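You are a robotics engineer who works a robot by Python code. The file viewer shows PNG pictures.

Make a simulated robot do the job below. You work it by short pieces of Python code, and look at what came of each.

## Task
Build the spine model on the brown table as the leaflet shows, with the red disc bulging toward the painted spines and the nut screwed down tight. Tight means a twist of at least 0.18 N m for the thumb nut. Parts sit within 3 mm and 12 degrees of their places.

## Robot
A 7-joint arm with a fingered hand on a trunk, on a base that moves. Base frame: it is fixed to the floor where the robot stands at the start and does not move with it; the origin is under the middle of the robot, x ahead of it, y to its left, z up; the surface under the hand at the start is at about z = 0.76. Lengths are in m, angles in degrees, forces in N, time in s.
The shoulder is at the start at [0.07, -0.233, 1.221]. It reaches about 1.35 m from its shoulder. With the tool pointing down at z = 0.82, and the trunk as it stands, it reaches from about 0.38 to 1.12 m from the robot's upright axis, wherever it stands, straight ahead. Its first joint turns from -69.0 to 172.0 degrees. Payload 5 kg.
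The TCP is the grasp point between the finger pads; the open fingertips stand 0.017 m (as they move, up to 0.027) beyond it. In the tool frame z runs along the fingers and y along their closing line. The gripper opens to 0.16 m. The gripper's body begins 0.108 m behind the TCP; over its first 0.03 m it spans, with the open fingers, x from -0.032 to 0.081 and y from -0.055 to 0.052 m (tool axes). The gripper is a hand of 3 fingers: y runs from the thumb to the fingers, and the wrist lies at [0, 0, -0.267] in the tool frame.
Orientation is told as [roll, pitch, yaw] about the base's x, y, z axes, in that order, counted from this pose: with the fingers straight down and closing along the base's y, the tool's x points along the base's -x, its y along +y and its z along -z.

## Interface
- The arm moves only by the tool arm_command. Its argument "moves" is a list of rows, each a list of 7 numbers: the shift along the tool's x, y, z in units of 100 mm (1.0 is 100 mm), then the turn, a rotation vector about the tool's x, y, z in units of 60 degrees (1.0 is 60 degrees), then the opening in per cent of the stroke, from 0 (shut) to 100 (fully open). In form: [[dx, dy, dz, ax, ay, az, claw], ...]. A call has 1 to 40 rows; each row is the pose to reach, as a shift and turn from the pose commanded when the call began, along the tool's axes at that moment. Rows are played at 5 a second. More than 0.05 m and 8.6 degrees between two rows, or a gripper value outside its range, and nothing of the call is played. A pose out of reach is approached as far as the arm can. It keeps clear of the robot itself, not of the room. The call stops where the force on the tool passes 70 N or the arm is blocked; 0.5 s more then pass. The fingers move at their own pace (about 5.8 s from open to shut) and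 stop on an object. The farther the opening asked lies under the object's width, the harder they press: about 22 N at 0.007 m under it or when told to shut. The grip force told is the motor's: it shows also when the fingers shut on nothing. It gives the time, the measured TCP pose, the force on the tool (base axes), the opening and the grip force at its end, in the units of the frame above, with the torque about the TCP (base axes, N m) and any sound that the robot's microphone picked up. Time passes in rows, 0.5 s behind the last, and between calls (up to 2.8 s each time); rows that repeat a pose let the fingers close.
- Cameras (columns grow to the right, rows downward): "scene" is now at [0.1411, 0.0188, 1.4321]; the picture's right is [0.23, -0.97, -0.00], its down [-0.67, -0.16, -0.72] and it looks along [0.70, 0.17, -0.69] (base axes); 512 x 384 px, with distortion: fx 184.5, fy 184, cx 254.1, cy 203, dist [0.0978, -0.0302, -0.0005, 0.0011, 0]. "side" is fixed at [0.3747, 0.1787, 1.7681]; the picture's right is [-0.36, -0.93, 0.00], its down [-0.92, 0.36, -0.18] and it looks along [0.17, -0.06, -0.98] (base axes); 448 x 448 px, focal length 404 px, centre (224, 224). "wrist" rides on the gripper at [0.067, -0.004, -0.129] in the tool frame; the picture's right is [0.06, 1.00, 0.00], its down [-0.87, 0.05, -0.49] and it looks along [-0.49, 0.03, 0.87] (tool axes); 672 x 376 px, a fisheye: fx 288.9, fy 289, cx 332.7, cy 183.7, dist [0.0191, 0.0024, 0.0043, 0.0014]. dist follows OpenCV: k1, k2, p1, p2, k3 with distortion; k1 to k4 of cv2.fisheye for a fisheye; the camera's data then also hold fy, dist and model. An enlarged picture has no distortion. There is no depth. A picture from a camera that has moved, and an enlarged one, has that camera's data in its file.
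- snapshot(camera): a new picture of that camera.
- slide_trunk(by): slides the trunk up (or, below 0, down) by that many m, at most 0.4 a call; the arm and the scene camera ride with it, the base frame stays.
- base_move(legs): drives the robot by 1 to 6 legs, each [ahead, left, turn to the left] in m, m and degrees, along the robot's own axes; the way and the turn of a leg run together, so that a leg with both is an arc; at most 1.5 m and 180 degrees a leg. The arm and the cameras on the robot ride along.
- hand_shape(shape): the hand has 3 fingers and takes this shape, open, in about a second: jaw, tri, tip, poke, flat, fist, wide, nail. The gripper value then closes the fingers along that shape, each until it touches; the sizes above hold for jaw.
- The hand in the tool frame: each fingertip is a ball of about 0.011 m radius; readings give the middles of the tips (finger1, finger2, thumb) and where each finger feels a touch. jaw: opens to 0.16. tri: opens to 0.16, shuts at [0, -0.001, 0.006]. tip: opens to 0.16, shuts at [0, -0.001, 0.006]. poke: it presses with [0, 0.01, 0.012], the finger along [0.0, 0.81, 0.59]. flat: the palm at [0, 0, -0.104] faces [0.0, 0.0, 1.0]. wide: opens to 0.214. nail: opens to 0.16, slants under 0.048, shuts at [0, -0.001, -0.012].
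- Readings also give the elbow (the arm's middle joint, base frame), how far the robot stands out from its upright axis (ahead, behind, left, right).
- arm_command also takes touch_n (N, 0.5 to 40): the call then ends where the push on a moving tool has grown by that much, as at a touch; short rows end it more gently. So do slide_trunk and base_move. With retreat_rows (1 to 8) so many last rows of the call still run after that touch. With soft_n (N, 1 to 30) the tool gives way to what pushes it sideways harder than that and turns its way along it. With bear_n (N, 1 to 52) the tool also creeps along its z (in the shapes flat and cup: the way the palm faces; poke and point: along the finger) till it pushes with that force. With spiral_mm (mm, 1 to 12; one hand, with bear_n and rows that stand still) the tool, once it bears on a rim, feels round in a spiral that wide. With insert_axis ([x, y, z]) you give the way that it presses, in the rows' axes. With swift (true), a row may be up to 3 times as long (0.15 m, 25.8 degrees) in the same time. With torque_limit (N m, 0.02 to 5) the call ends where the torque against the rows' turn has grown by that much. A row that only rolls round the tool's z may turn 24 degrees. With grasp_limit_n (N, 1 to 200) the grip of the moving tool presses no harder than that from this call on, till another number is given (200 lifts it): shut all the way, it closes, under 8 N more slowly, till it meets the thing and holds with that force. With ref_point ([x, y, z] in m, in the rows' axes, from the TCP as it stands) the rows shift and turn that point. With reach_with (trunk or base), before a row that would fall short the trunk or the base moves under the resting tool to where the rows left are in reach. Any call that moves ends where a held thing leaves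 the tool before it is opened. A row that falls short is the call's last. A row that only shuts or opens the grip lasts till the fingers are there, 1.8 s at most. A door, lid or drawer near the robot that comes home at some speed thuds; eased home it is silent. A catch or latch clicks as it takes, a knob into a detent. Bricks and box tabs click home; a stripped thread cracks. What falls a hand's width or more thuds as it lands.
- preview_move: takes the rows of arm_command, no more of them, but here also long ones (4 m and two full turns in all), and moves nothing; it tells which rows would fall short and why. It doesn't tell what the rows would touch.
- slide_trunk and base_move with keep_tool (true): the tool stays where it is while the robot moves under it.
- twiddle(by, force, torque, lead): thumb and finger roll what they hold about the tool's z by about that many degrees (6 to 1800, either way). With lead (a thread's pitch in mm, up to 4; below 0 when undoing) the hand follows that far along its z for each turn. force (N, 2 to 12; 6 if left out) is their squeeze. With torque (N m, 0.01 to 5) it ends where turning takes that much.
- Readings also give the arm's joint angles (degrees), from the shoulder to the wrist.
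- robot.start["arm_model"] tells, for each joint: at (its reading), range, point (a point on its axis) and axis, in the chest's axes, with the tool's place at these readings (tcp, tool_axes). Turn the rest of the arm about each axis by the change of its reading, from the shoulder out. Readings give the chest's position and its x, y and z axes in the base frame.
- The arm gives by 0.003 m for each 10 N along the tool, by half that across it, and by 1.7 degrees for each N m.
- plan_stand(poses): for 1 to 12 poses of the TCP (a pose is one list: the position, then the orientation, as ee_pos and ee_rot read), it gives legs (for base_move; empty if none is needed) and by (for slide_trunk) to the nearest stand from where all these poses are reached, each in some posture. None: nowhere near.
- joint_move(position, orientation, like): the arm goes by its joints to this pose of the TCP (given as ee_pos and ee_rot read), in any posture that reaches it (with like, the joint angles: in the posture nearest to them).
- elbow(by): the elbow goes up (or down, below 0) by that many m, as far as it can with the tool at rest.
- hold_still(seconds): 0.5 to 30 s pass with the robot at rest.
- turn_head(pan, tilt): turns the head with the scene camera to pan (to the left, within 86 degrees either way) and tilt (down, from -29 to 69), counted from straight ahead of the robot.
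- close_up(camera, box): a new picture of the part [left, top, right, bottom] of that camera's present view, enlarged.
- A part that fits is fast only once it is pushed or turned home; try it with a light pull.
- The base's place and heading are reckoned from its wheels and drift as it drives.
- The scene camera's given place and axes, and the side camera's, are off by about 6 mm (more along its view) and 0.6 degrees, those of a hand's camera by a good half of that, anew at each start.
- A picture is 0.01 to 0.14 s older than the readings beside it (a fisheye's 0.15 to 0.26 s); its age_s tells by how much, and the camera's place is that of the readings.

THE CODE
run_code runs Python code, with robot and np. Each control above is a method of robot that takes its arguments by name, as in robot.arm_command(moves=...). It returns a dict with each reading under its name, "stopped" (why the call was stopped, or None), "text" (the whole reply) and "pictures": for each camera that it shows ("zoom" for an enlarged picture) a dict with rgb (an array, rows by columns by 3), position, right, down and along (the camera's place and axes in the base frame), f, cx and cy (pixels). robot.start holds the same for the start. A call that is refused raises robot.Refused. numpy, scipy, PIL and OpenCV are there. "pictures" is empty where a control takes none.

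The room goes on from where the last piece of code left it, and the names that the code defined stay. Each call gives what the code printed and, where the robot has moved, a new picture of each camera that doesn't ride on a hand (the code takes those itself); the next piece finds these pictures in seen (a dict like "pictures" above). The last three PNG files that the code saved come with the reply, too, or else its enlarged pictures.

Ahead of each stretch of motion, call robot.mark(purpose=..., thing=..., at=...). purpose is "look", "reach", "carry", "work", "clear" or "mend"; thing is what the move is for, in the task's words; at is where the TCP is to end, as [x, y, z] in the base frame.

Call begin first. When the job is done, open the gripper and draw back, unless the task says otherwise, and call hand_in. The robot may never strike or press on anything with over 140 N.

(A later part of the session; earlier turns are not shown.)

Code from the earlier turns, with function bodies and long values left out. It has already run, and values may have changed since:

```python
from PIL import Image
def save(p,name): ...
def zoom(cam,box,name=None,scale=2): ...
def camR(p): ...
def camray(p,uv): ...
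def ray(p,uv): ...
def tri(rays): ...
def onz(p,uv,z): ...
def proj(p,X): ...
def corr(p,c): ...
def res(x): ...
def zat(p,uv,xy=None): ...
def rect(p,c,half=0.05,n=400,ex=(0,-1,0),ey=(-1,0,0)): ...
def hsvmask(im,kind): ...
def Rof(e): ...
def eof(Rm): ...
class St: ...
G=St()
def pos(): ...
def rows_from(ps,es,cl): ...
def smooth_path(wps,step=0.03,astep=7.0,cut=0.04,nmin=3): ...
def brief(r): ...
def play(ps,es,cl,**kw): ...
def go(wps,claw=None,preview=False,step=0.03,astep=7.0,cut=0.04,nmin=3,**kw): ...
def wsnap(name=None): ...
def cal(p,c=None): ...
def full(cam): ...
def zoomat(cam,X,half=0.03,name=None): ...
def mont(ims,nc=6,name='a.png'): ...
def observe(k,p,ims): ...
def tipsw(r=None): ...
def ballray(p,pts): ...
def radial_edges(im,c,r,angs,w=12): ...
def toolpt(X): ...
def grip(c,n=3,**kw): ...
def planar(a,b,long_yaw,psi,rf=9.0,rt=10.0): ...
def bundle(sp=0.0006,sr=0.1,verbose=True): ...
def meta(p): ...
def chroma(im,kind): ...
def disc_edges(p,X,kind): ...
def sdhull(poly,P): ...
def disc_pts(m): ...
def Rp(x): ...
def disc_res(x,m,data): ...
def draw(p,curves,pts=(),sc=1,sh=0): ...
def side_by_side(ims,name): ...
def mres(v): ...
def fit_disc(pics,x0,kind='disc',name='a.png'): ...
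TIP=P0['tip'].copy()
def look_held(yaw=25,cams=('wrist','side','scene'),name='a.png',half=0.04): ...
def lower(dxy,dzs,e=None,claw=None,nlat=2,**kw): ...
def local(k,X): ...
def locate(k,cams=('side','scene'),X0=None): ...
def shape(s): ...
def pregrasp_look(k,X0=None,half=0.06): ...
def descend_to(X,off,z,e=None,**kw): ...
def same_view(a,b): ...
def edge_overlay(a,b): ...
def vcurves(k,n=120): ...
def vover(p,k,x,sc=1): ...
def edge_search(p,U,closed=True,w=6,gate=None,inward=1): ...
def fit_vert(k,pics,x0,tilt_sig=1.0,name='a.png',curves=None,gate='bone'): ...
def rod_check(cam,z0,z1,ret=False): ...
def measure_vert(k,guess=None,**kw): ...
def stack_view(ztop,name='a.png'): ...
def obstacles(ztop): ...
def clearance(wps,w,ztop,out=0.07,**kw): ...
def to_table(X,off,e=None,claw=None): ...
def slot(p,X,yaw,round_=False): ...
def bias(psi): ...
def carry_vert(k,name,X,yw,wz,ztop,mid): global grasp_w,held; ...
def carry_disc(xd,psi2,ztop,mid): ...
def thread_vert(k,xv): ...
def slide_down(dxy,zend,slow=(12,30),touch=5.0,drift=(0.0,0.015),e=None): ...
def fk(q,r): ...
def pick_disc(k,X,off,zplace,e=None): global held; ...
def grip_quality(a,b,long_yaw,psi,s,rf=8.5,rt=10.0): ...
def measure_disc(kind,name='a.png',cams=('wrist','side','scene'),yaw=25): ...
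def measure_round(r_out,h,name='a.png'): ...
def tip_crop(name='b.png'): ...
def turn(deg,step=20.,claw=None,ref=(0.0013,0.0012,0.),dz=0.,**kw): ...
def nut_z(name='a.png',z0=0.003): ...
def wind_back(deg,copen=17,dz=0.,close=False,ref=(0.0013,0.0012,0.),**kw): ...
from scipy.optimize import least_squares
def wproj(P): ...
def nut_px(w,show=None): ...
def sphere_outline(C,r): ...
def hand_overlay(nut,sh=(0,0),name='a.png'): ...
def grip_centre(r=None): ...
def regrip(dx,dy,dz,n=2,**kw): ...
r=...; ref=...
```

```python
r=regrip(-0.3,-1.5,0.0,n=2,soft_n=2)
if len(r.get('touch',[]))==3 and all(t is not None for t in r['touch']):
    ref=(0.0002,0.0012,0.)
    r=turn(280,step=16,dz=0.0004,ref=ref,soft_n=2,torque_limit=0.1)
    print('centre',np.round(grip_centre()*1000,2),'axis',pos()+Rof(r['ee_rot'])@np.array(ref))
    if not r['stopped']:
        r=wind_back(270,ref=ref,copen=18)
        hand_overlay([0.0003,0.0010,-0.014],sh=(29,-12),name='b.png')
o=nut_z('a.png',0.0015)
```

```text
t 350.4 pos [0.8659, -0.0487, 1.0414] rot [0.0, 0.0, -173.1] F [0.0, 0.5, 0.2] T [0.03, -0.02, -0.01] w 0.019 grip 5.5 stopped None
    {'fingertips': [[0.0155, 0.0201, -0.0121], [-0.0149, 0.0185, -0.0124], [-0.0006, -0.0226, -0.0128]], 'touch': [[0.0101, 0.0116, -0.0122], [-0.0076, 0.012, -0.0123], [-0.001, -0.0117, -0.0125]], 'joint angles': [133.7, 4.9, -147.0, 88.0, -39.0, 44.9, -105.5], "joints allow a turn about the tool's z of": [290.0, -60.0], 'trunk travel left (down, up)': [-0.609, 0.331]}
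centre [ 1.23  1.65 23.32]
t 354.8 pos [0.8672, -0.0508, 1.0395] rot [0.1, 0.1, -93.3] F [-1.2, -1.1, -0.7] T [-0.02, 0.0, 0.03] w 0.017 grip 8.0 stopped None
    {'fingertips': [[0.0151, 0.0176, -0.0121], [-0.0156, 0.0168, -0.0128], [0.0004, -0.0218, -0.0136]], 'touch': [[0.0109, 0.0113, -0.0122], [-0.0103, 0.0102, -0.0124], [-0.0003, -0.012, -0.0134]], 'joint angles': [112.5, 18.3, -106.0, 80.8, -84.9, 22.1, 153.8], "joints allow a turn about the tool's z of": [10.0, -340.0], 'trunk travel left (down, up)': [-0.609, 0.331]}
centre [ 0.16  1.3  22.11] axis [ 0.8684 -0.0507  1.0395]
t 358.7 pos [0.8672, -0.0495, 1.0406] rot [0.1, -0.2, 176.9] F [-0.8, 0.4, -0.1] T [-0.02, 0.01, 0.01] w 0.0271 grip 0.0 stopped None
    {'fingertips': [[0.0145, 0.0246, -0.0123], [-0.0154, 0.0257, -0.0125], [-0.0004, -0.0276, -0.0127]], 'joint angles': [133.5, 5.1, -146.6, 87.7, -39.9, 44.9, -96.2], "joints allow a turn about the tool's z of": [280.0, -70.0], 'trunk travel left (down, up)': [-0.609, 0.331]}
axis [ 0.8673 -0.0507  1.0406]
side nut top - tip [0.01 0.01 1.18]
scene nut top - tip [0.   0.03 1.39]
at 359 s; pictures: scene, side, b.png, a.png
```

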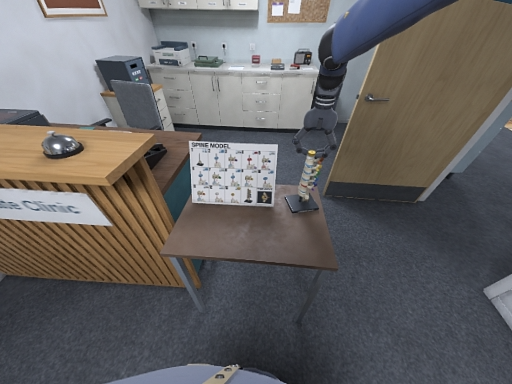

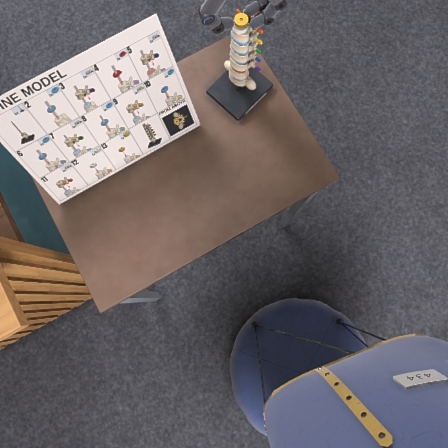

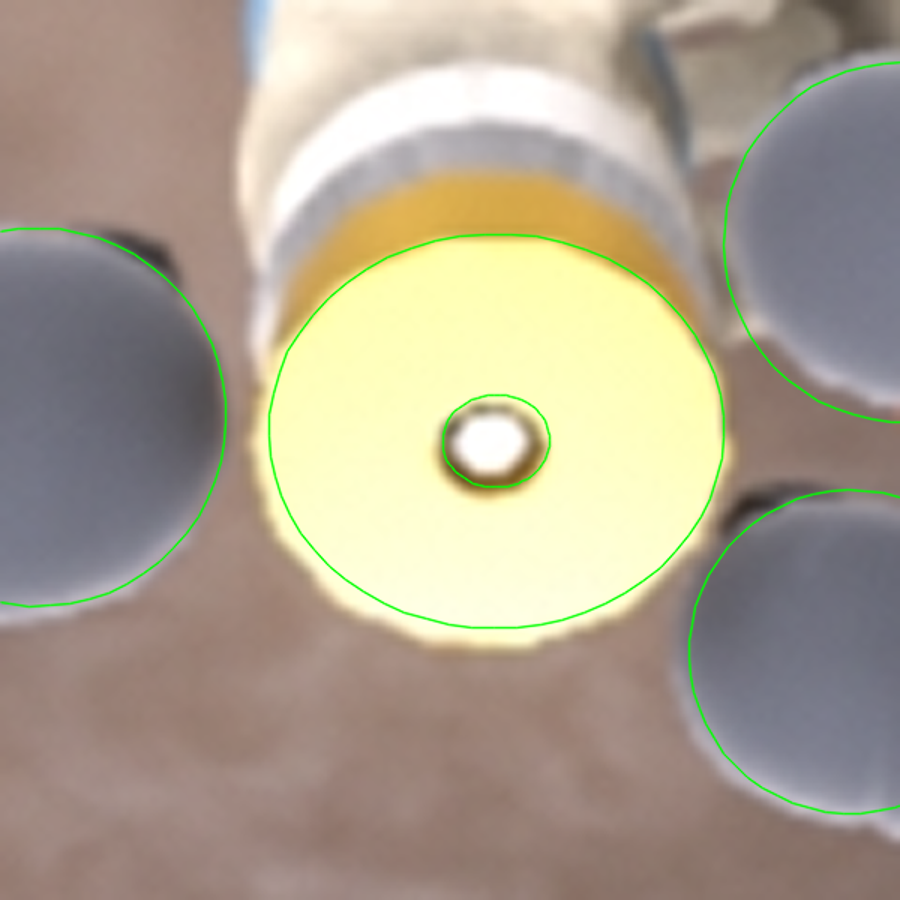

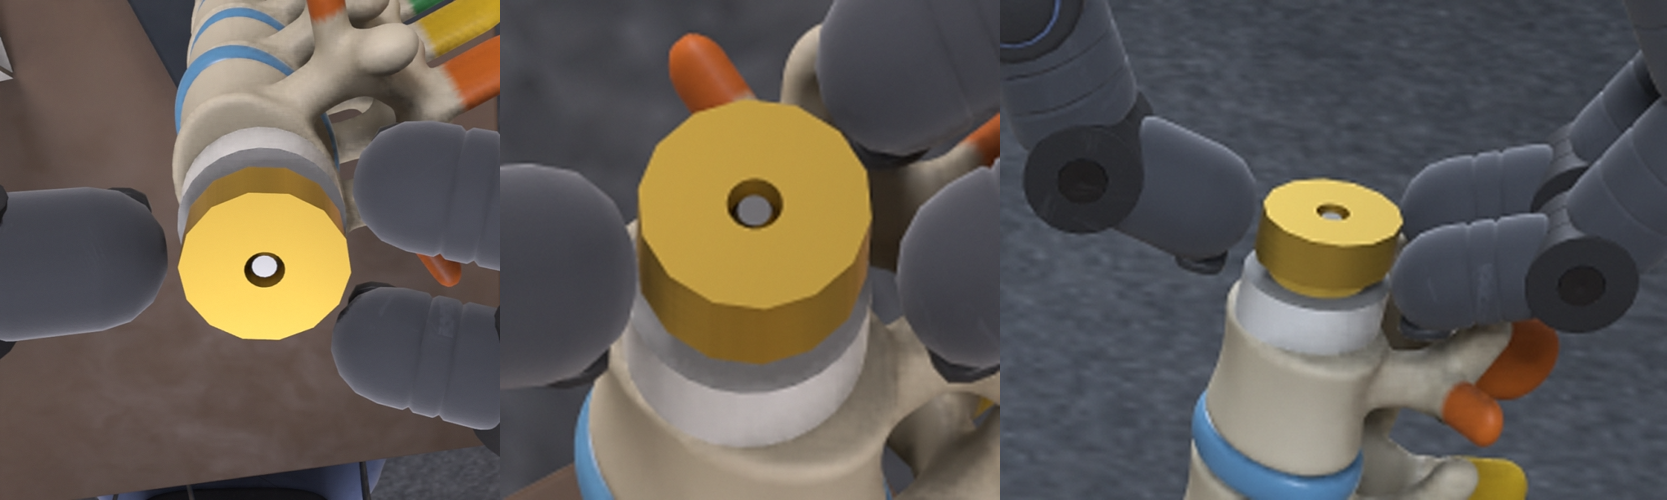

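```python
r=regrip(-0.2,-0.3,0.2,n=2,soft_n=2,grasp_limit_n=14)
if len(r.get('touch',[]))==3 and all(t is not None for t in r['touch']):
    ref=(0.0002,0.0012,0.)
    r=turn(260,step=10,dz=0.0003,ref=ref,soft_n=2,torque_limit=0.12)
    print(r['text'])
    print('centre',np.round(grip_centre()*1000,2),'axis',pos()+Rof(r['ee_rot'])@np.array(ref))
o=nut_z('a.png',0.001)
```

```text
t 360.2 pos [0.8666, -0.0483, 1.038] rot [0.2, -0.3, 176.8] F [0.7, 2.5, -0.3] T [0.0, -0.02, 0.06] w 0.0171 grip 14.5 stopped None
    {'fingertips': [[0.015, 0.018, -0.0124], [-0.0152, 0.0181, -0.0129], [0.0001, -0.021, -0.0141]], 'touch': [[0.0097, 0.0129, -0.0125], [-0.0073, 0.0134, -0.0125], [0.0012, -0.0122, -0.0141]], 'joint angles': [133.4, 5.1, -146.6, 87.7, -39.9, 44.8, -95.9], "joints allow a turn about the tool's z of": [280.0, -70.0], 'trunk travel left (down, up)': [-0.609, 0.331]}
centre [-0.15  2.02 22.02]
t 365.8 pos [0.8661, -0.0508, 1.0408] rot [0.2, 0.2, -83.1] F [-2.0, 1.1, 0.2] T [0.0, 0.0, 0.0] w 0.0164 grip 13.9 stopped None
    {'fingertips': [[0.015, 0.018, -0.0124], [-0.0145, 0.0169, -0.012], [0.0001, -0.021, -0.0141]], 'touch': [[0.0095, 0.0124, -0.0123], [-0.0078, 0.0126, -0.011], [0.0016, -0.0121, -0.0149]], 'joint angles': [112.4, 18.4, -105.9, 81.0, -84.9, 21.8, 143.8], "joints allow a turn about the tool's z of": [20.0, -330.0], 'trunk travel left (down, up)': [-0.609, 0.331]}
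time: 365.8
ee_pos: [0.8661, -0.0508, 1.0408]
ee_rot: [0.2, 0.2, -83.1]
wrist_force: [-2.0, 1.1, 0.2]
ft_torque: [0.0, 0.0, 0.0]
width: 0.0164
grip_force: 13.9
shape: nail
fingertips: [[0.015, 0.018, -0.0124], [-0.0145, 0.0169, -0.012], [0.0001, -0.021, -0.0141]]
touch: [[0.0095, 0.0124, -0.0123], [-0.0078, 0.0126, -0.011], [0.0016, -0.0121, -0.0149]]
joint angles: [112.4, 18.4, -105.9, 81.0, -84.9, 21.8, 143.8]
elbow: [0.5753, -0.3755, 1.4177]
joints allow a turn about the tool's z of: [20.0, -330.0]
trunk travel left (down, up): [-0.609, 0.331]
robot x, y, heading: [-0.0002, 0.0009, -0.1]
stands out: [0.951, 0.28, 0.28, 0.473]
chest position: [0.0059, -0.0035, 1.2181]
chest axes: [[1.0, 0.0001, -0.0053], [-0.0001, 1.0, 0.0024], [0.0053, -0.0024, 1.0]]
head pan, tilt: [13.5, 43.4]
centre [ 0.84  1.63 21.64] axis [ 0.8673 -0.0505  1.0408]
side none
scene none
at 366 s; pictures: scene, side, a.png
```

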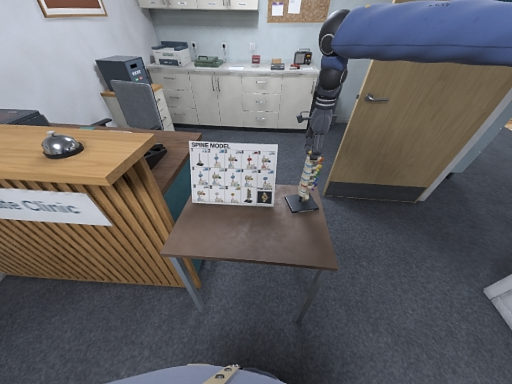

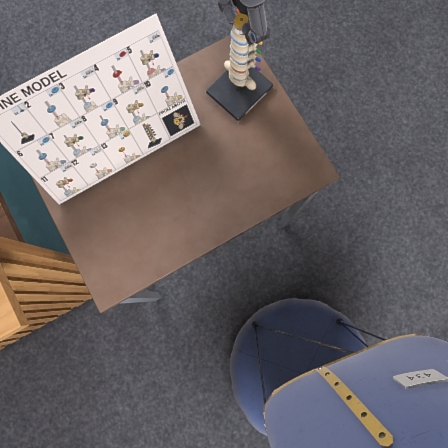

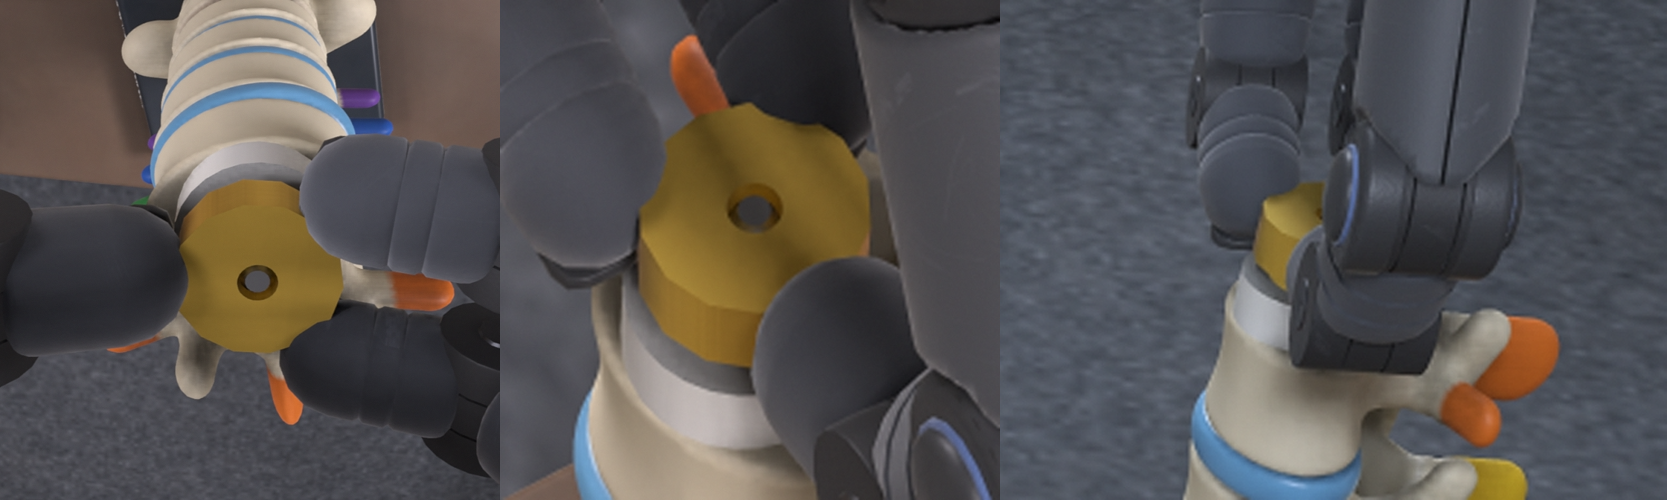

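```python
r=wind_back(250,ref=ref,copen=18)
hand_overlay([0.0003,0.0010,-0.0135],sh=(29,-12),name='b.png')
o=nut_z('a.png',0.0005)
z=zoomat('scene',TIP-[0,0,0.012],0.025); p=cal(z); t=np.linspace(0,2*np.pi,60); c=np.c_[np.cos(t),np.sin(t),0*t]
side_by_side([draw(p,[],(),800/p['rgb'].shape[0]),draw(p,[TIP+[0,0,0.0005]+c*0.014,TIP+[0,0,-0.0095]+c*0.014,np.r_[TIP[:2],1.0407]+c*0.015,np.r_[TIP[:2],1.0305]+c*0.015],(),800/p['rgb'].shape[0])],'c.png')
```

```text
t 369.8 pos [0.8668, -0.0508, 1.0395] rot [0.3, 0.0, 167.0] F [1.1, 0.2, -0.2] T [-0.01, 0.03, 0.04] w 0.029 grip 0.1 stopped None
    {'fingertips': [[0.0146, 0.0252, -0.0123], [-0.0149, 0.025, -0.0123], [0.0006, -0.0278, -0.014]], 'joint angles': [133.6, 4.9, -146.8, 87.8, -39.7, 44.8, -86.0], "joints allow a turn about the tool's z of": [270.0, -80.0], 'trunk travel left (down, up)': [-0.609, 0.331]}
axis [ 0.8667 -0.052   1.0395]
side nut top - tip [0.01 0.02 0.49]
scene nut top - tip [0.01 0.09 0.45]
at 370 s; pictures: scene, side, b.png, a.png
```

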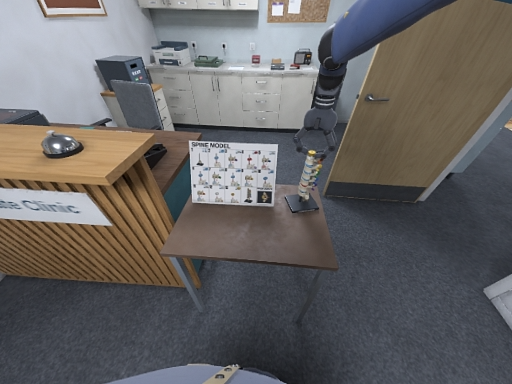

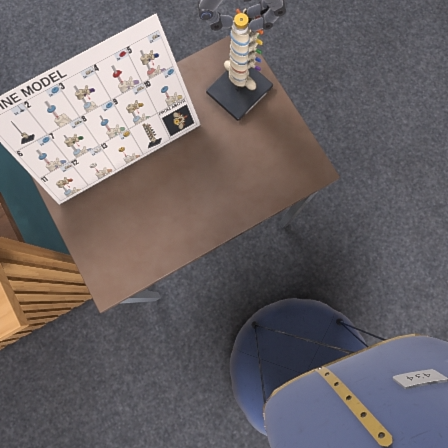

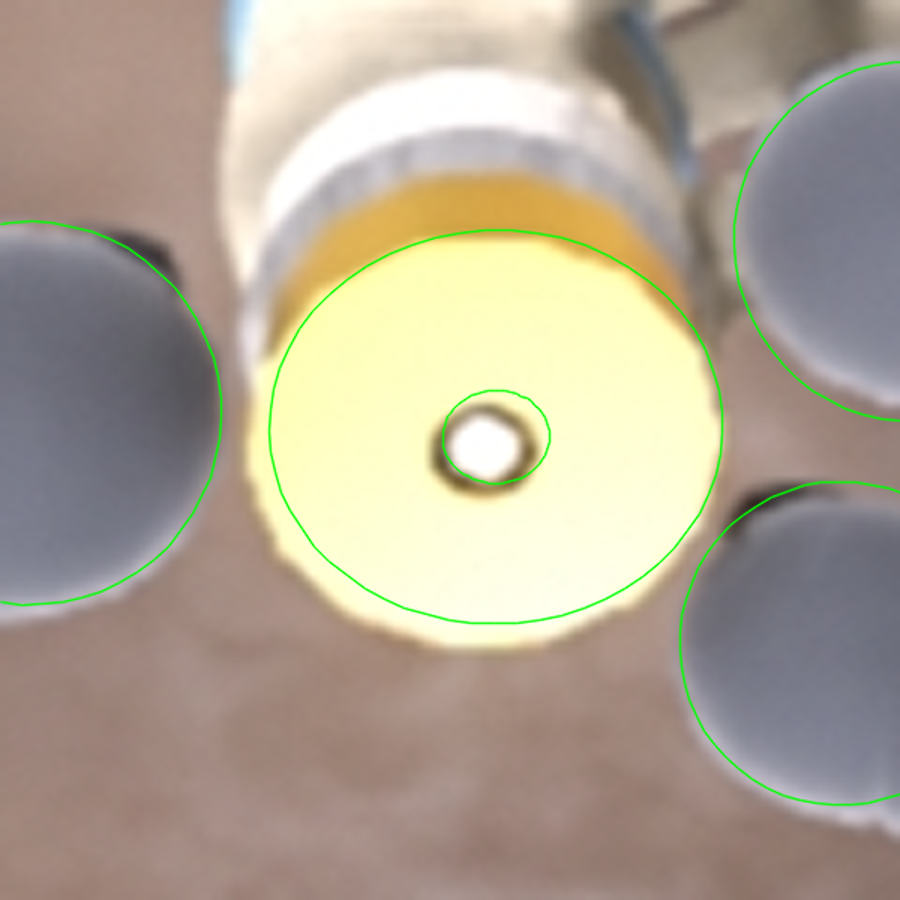

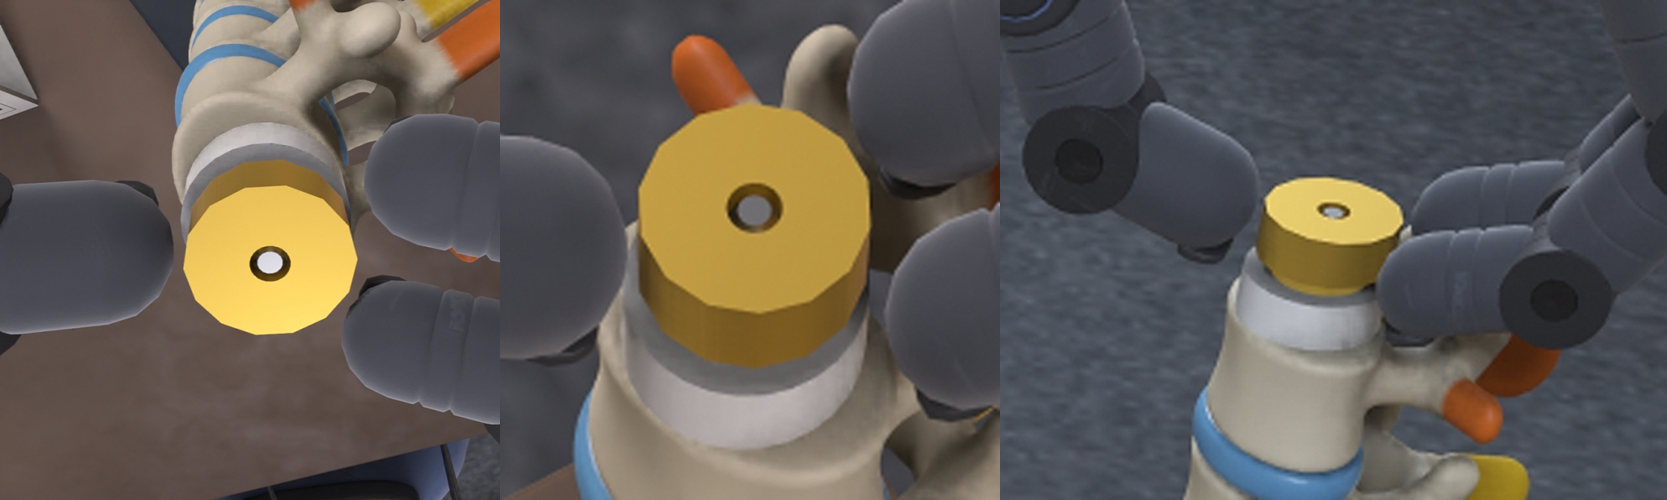

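```python
side_by_side([draw(p,[],(),800/p['rgb'].shape[0]),draw(p,[TIP+[0,0,0.0005]+c*0.014,TIP+[0,0,-0.0095]+c*0.014,np.r_[TIP[:2],1.0407]+c*0.015,np.r_[TIP[:2],1.0305]+c*0.015],(),800/p['rgb'].shape[0])],'a.png')
```

```text
at 370 s; pictures: none, as the robot has not moved
```

```python
z=zoomat('scene',TIP-[0,0,0.012],0.025); p=cal(z)
a=draw(p,[],(),800/p['rgb'].shape[0]); b=draw(p,[TIP+[0,0,0.0005]+c*0.014,TIP+[0,0,-0.0095]+c*0.014,np.r_[TIP[:2],1.0407]+c*0.015,np.r_[TIP[:2],1.0305]+c*0.015],(),800/p['rgb'].shape[0])
side_by_side([a,b],'a.png')
```

```text
at 370 s; pictures: none, as the robot has not moved
```

```python
import os
print(a.shape,b.shape,os.path.getsize('a.png'),os.getcwd())
Image.fromarray(a).resize((700,int(700*a.shape[0]/a.shape[1]))).save('a.png'); Image.fromarray(b).resize((700,int(700*a.shape[0]/a.shape[1]))).save('b.png')
```

```text
(800, 1067, 3) (800, 1067, 3) 721816 /workdir/runs/start0
at 370 s; pictures: a.png, b.png
```

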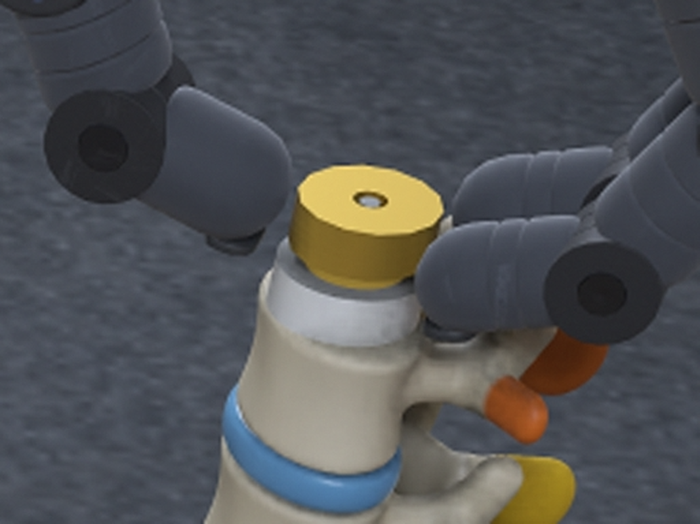

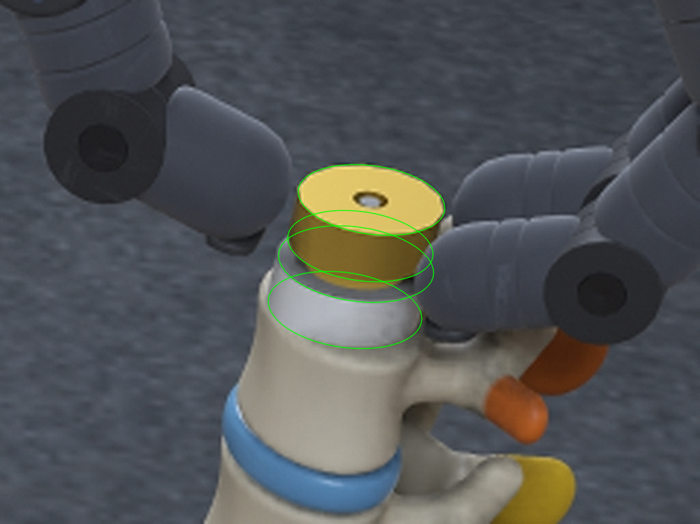

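```python
r=regrip(-0.3,-0.7,0.0,n=2,soft_n=2,grasp_limit_n=14)
if len(r.get('touch',[]))==3 and all(t is not None for t in r['touch']):
    ref=(0.0002,0.0014,0.)
    r=turn(255,step=10,dz=0.0003,ref=ref,soft_n=2,torque_limit=0.12)
    print(r['text'])
    print('centre',np.round(grip_centre()*1000,2),'axis',pos()+Rof(r['ee_rot'])@np.array(ref))
o=nut_z('a.png',0.0)
```

```text
t 371.1 pos [0.8673, -0.0483, 1.0388] rot [0.2, 0.1, 166.8] F [0.9, 0.2, -0.5] T [-0.03, 0.06, 0.01] w 0.0179 grip 9.8 stopped None
    {'fingertips': [[0.0149, 0.0188, -0.0119], [-0.0147, 0.0173, -0.0128], [-0.0002, -0.0222, -0.0139]], 'touch': [[0.0089, 0.0135, -0.012], [-0.0079, 0.0129, -0.0134], [0.0017, -0.0122, -0.0132]], 'joint angles': [133.6, 4.9, -146.7, 87.8, -39.8, 44.7, -85.8], "joints allow a turn about the tool's z of": [270.0, -80.0], 'trunk travel left (down, up)': [-0.609, 0.331]}
centre [ 0.95  1.22 22.44]
t 375.4 pos [0.8672, -0.0522, 1.039] rot [0.1, 0.0, 5.9] F [-1.5, -0.2, 1.3] T [-0.01, -0.01, 0.07] w 0.0162 grip 14.0 stopped stopped in row 17: the torque grew by the amount asked; the commanded pose is now the measured one
    {'fingertips': [[0.0148, 0.0173, -0.0116], [-0.0142, 0.017, -0.0118], [0.0002, -0.0204, -0.0138]], 'touch': [[0.009, 0.0111, -0.0113], [-0.0099, 0.0113, -0.0123], [-0.001, -0.0114, -0.0145]], 'joint angles': [118.3, 16.4, -116.4, 82.4, -76.1, 28.9, 57.3], "joints allow a turn about the tool's z of": [110.0, -240.0], 'trunk travel left (down, up)': [-0.609, 0.331], 'stopped in row 17': 'the torque grew by the amount asked; the commanded pose is now the measured one'}
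time: 375.4
ee_pos: [0.8672, -0.0522, 1.039]
ee_rot: [0.1, 0.0, 5.9]
wrist_force: [-1.5, -0.2, 1.3]
ft_torque: [-0.01, -0.01, 0.07]
width: 0.0162
grip_force: 14.0
shape: nail
fingertips: [[0.0148, 0.0173, -0.0116], [-0.0142, 0.017, -0.0118], [0.0002, -0.0204, -0.0138]]
touch: [[0.009, 0.0111, -0.0113], [-0.0099, 0.0113, -0.0123], [-0.001, -0.0114, -0.0145]]
joint angles: [118.3, 16.4, -116.4, 82.4, -76.1, 28.9, 57.3]
elbow: [0.5611, -0.3575, 1.4646]
joints allow a turn about the tool's z of: [110.0, -240.0]
trunk travel left (down, up): [-0.609, 0.331]
robot x, y, heading: [-0.0002, 0.0009, -0.1]
stands out: [0.93, 0.28, 0.28, 0.46]
chest position: [0.0068, -0.0037, 1.2183]
chest axes: [[1.0, 0.0001, -0.0051], [0.0, 1.0, 0.0024], [0.0051, -0.0024, 1.0]]
head pan, tilt: [13.5, 43.4]
stopped in row 17: the torque grew by the amount asked; the commanded pose is now the measured one
centre [ 0.46  1.75 21.15] axis [ 0.8669 -0.0508  1.039 ]
side nut top - tip [0.01 0.02 0.12]
scene nut top - tip [-0.   -0.02  0.13]
at 375 s; pictures: scene, side, a.png
```

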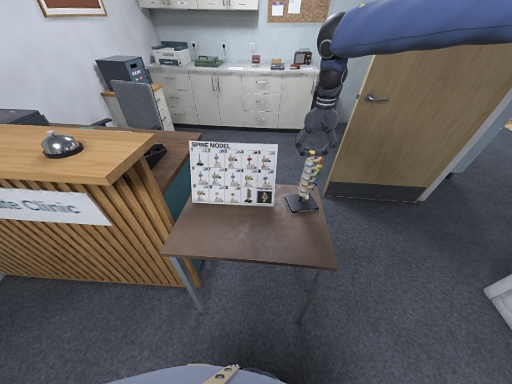

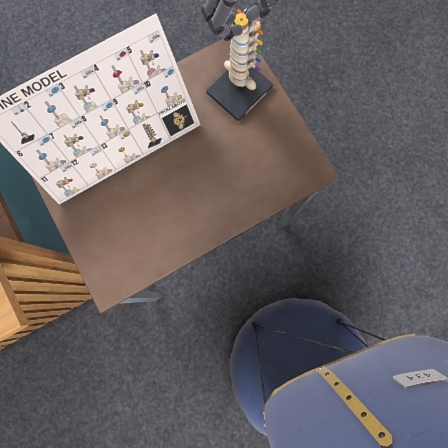

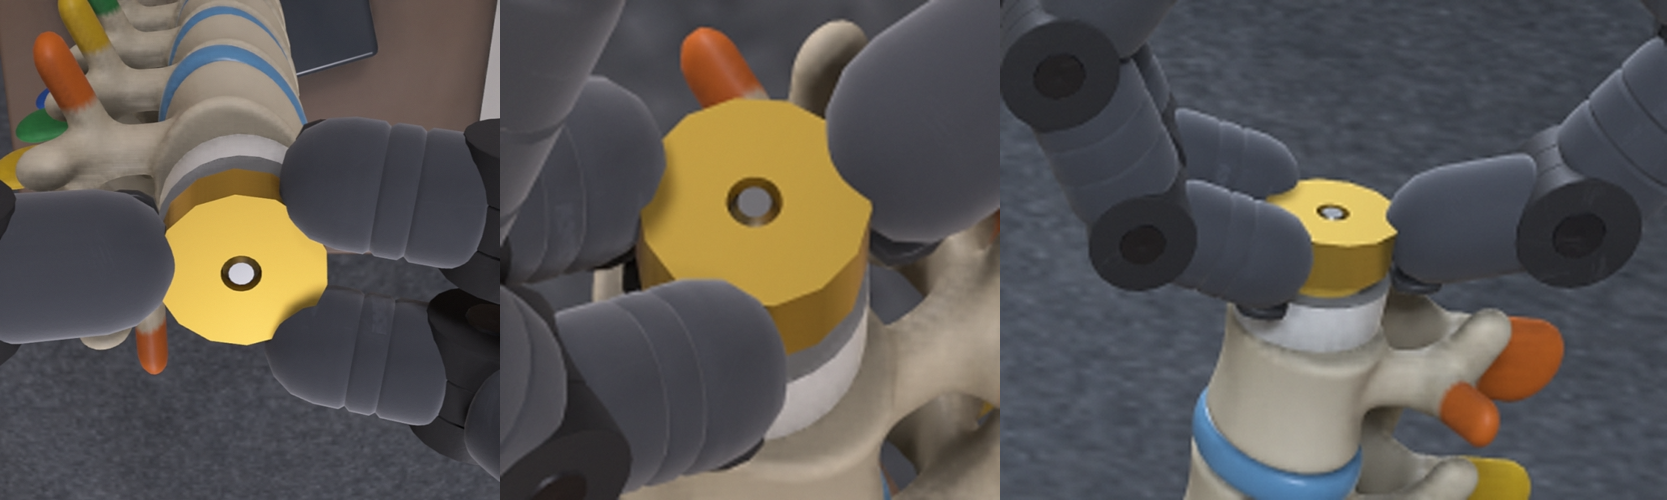

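```python
w_before=wsnap()
r=turn(60,step=2.5,dz=0.0001,ref=(0.0003,0.0015,0.),soft_n=2,torque_limit=0.2,grasp_limit_n=20)
print(r['text'])
w_after=wsnap(); side_by_side([nut_px(w_before)[0],nut_px(w_after)[0]],'b.png')
o=nut_z('a.png',0.0)
```

```text
t 380.6 pos [0.8656, -0.0507, 1.0383] rot [-0.1, -0.2, -53.8] F [0.1, 1.5, 0.8] T [0.04, -0.03, 0.2] w 0.0155 grip 19.8 stopped None
    {'fingertips': [[0.0151, 0.0166, -0.0123], [-0.0142, 0.017, -0.0118], [0.0002, -0.0204, -0.0138]], 'touch': [[0.0115, 0.0098, -0.0111], [-0.0109, 0.01, -0.0125], [-0.0002, -0.0131, -0.0137]], 'joint angles': [113.5, 17.9, -107.7, 81.0, -83.8, 23.1, 114.8], "joints allow a turn about the tool's z of": [50.0, -300.0], 'trunk travel left (down, up)': [-0.609, 0.331]}
time: 380.6
ee_pos: [0.8656, -0.0507, 1.0383]
ee_rot: [-0.1, -0.2, -53.8]
wrist_force: [0.1, 1.5, 0.8]
ft_torque: [0.04, -0.03, 0.2]
width: 0.0155
grip_force: 19.8
shape: nail
fingertips: [[0.0151, 0.0166, -0.0123], [-0.0142, 0.017, -0.0118], [0.0002, -0.0204, -0.0138]]
touch: [[0.0115, 0.0098, -0.0111], [-0.0109, 0.01, -0.0125], [-0.0002, -0.0131, -0.0137]]
joint angles: [113.5, 17.9, -107.7, 81.0, -83.8, 23.1, 114.8]
elbow: [0.5743, -0.3708, 1.4244]
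joints allow a turn about the tool's z of: [50.0, -300.0]
trunk travel left (down, up): [-0.609, 0.331]
robot x, y, heading: [-0.0002, 0.0009, -0.1]
stands out: [0.949, 0.28, 0.28, 0.469]
chest position: [0.0071, -0.0037, 1.2183]
chest axes: [[1.0, 0.0, -0.0053], [0.0, 1.0, 0.0024], [0.0053, -0.0024, 1.0]]
head pan, tilt: [13.5, 43.4]
side nut top - tip [ 0.03  0.07 -0.07]
scene none
at 381 s; pictures: scene, side, b.png, a.png
```

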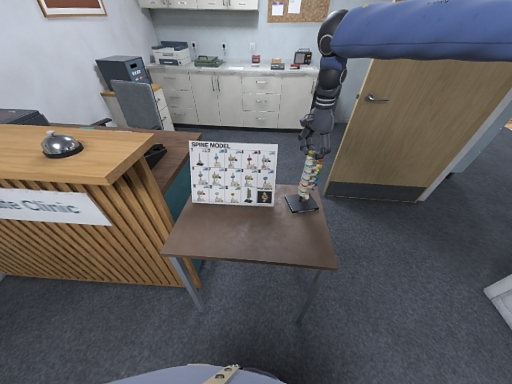

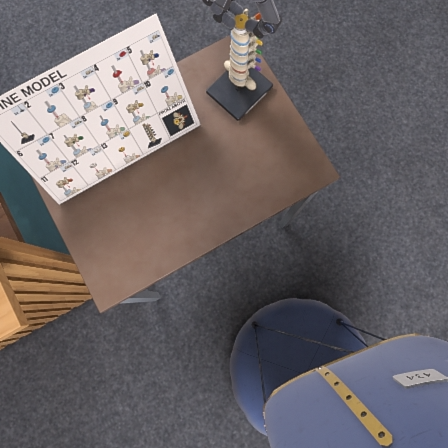

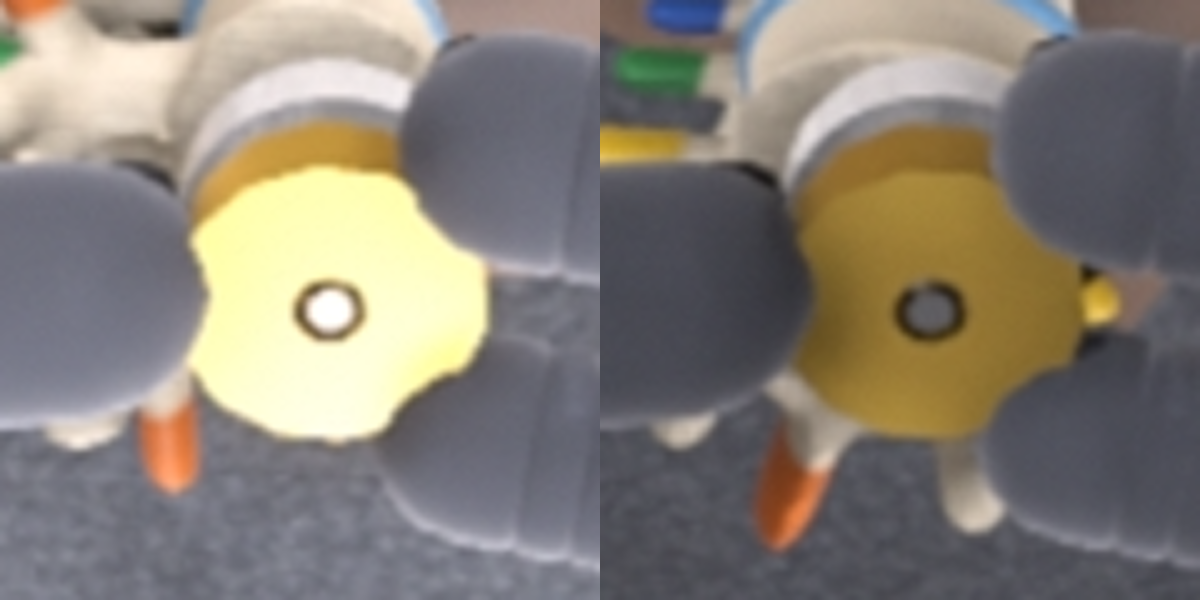

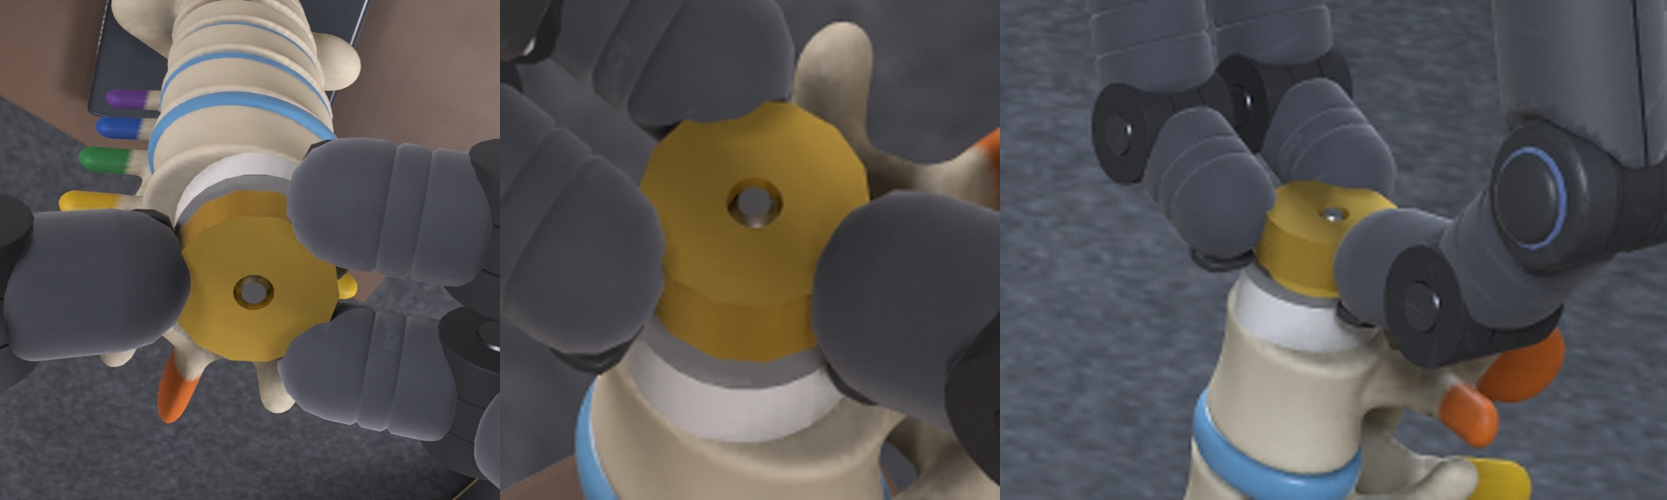

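```python
T=[]
for i in range(8):
    s=robot.snapshot(camera='wrist'); T.append(s.get('ft_torque'))
print(T, s.get('time'))
if T[0] is None: print(s['text'])
```

```text
[None, None, None, None, None, None, None, None] None
taken
at 381 s; pictures: none, as the robot has not moved
```

```python
r=turn(45,step=3,dz=0.0001,ref=(0.0003,0.0015,0.),soft_n=2,torque_limit=0.12)
print(r['text'])
T=[r['ft_torque'][2]]
for i in range(2):
    s=robot.hold_still(seconds=0.5); G.last=s; T.append(s['ft_torque'][2])
print(T)
w_after2=wsnap(); side_by_side([nut_px(w_after)[0],nut_px(w_after2)[0]],'b.png')
o=nut_z('a.png',0.0)
```

```text
t 383.9 pos [0.8672, -0.0518, 1.0387] rot [-0.1, 0.0, -98.9] F [2.8, 1.5, 0.2] T [-0.03, 0.01, 0.26] w 0.0154 grip 19.4 stopped None
    {'fingertips': [[0.0151, 0.0166, -0.0123], [-0.015, 0.0183, -0.0115], [0.0002, -0.0204, -0.0138]], 'touch': [[0.0102, 0.0093, -0.0123], [-0.0105, 0.0118, -0.0115], [0.0012, -0.0123, -0.0138]], 'joint angles': [112.7, 18.1, -106.2, 80.8, -84.8, 22.4, 159.5], "joints allow a turn about the tool's z of": [10.0, -350.0], 'trunk travel left (down, up)': [-0.609, 0.331]}
time: 383.9
ee_pos: [0.8672, -0.0518, 1.0387]
ee_rot: [-0.1, 0.0, -98.9]
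wrist_force: [2.8, 1.5, 0.2]
ft_torque: [-0.03, 0.01, 0.26]
width: 0.0154
grip_force: 19.4
shape: nail
fingertips: [[0.0151, 0.0166, -0.0123], [-0.015, 0.0183, -0.0115], [0.0002, -0.0204, -0.0138]]
touch: [[0.0102, 0.0093, -0.0123], [-0.0105, 0.0118, -0.0115], [0.0012, -0.0123, -0.0138]]
joint angles: [112.7, 18.1, -106.2, 80.8, -84.8, 22.4, 159.5]
elbow: [0.5753, -0.3741, 1.4194]
joints allow a turn about the tool's z of: [10.0, -350.0]
trunk travel left (down, up): [-0.609, 0.331]
robot x, y, heading: [-0.0002, 0.0009, -0.1]
stands out: [0.95, 0.28, 0.28, 0.47]
chest position: [0.0074, -0.0033, 1.2189]
chest axes: [[1.0, 0.0001, -0.0056], [-0.0001, 1.0, 0.0023], [0.0056, -0.0023, 1.0]]
head pan, tilt: [13.5, 43.4]
[0.26, 0.2, 0.22]
side none
scene none
at 385 s; pictures: scene, side, b.png, a.png
```

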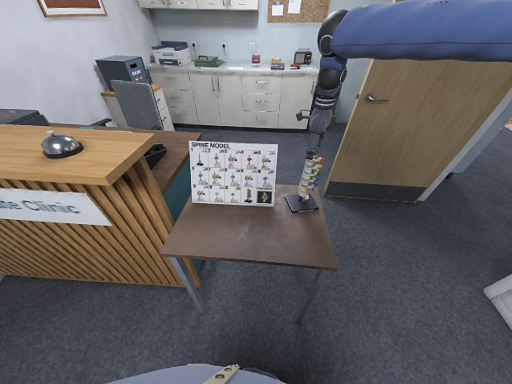

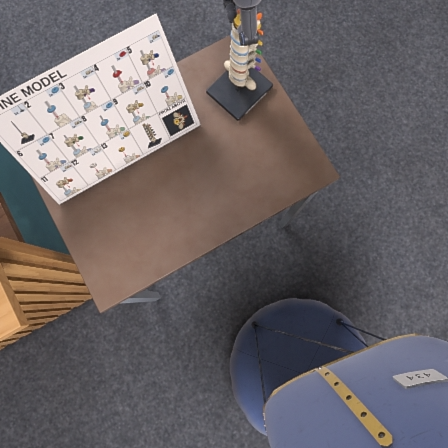

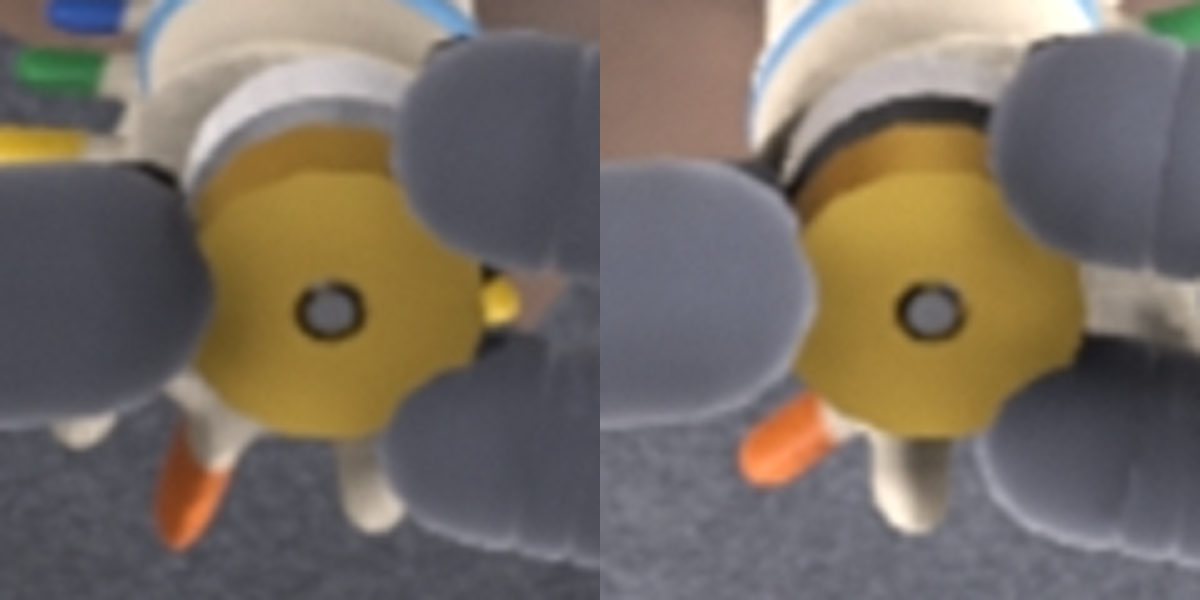

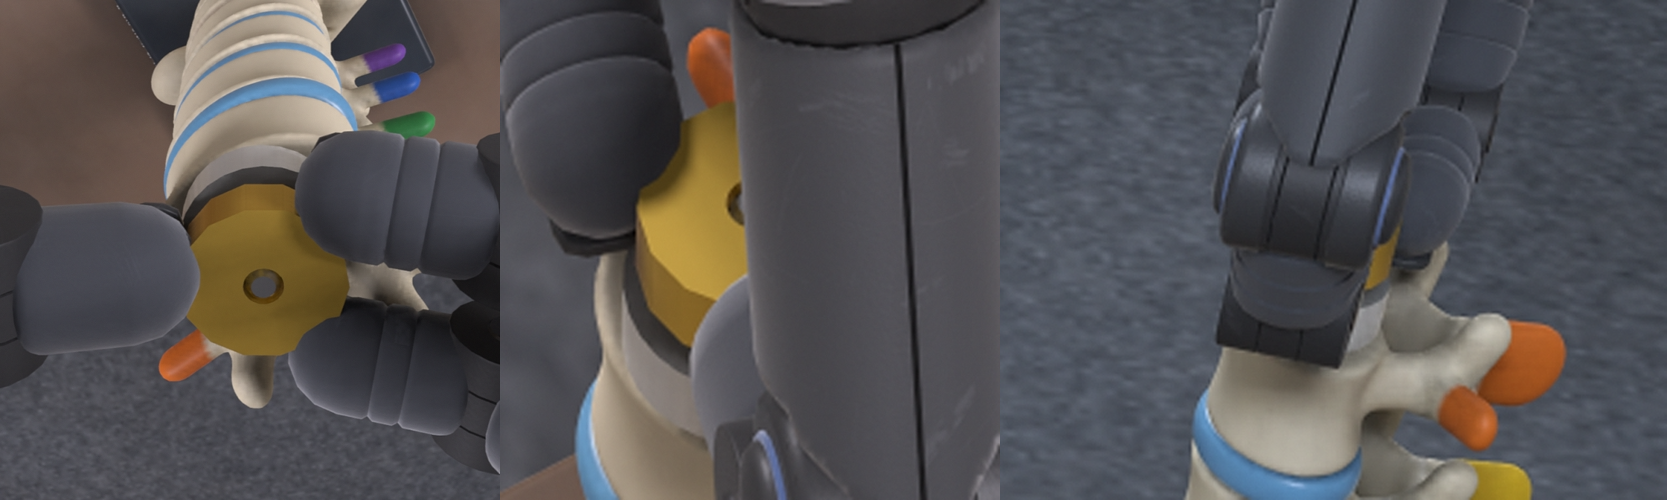

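```python
ref=(0.0003,0.0015,0.)
rows=[[0,0,0,0,0,0,16.5]]+[[0,0,-0.015,0,0,-55*(i+1)/3/60,16.5] for i in range(3)]
r=robot.arm_command(moves=rows,ref_point=list(ref)); G.last=r; G.claw=16.5; G.e=np.array(r['ee_rot'],float); G.Rc=Rof(G.e); brief(r)
hand_overlay([0.0003,0.0012,-0.0135],sh=(29,-12),name='b.png')
o=nut_z('a.png',0.0)
```

```text
t 387.1 pos [0.8669, -0.0514, 1.0405] rot [0.0, -0.3, -44.1] F [0.0, -0.8, 0.5] T [0.0, 0.01, 0.01] w 0.0265 grip 0.1 stopped None
    {'fingertips': [[0.0148, 0.0223, -0.0123], [-0.0152, 0.023, -0.0112], [0.0, -0.0255, -0.0128]], 'joint angles': [122.9, 14.2, -124.6, 84.1, -68.1, 33.7, 110.9], "joints allow a turn about the tool's z of": [60.0, -290.0], 'trunk travel left (down, up)': [-0.609, 0.331]}
side nut top - tip [ 0.03  0.08 -0.2 ]
scene nut top - tip [ 0.03  0.3  -0.14]
at 387 s; pictures: scene, side, b.png, a.png
```

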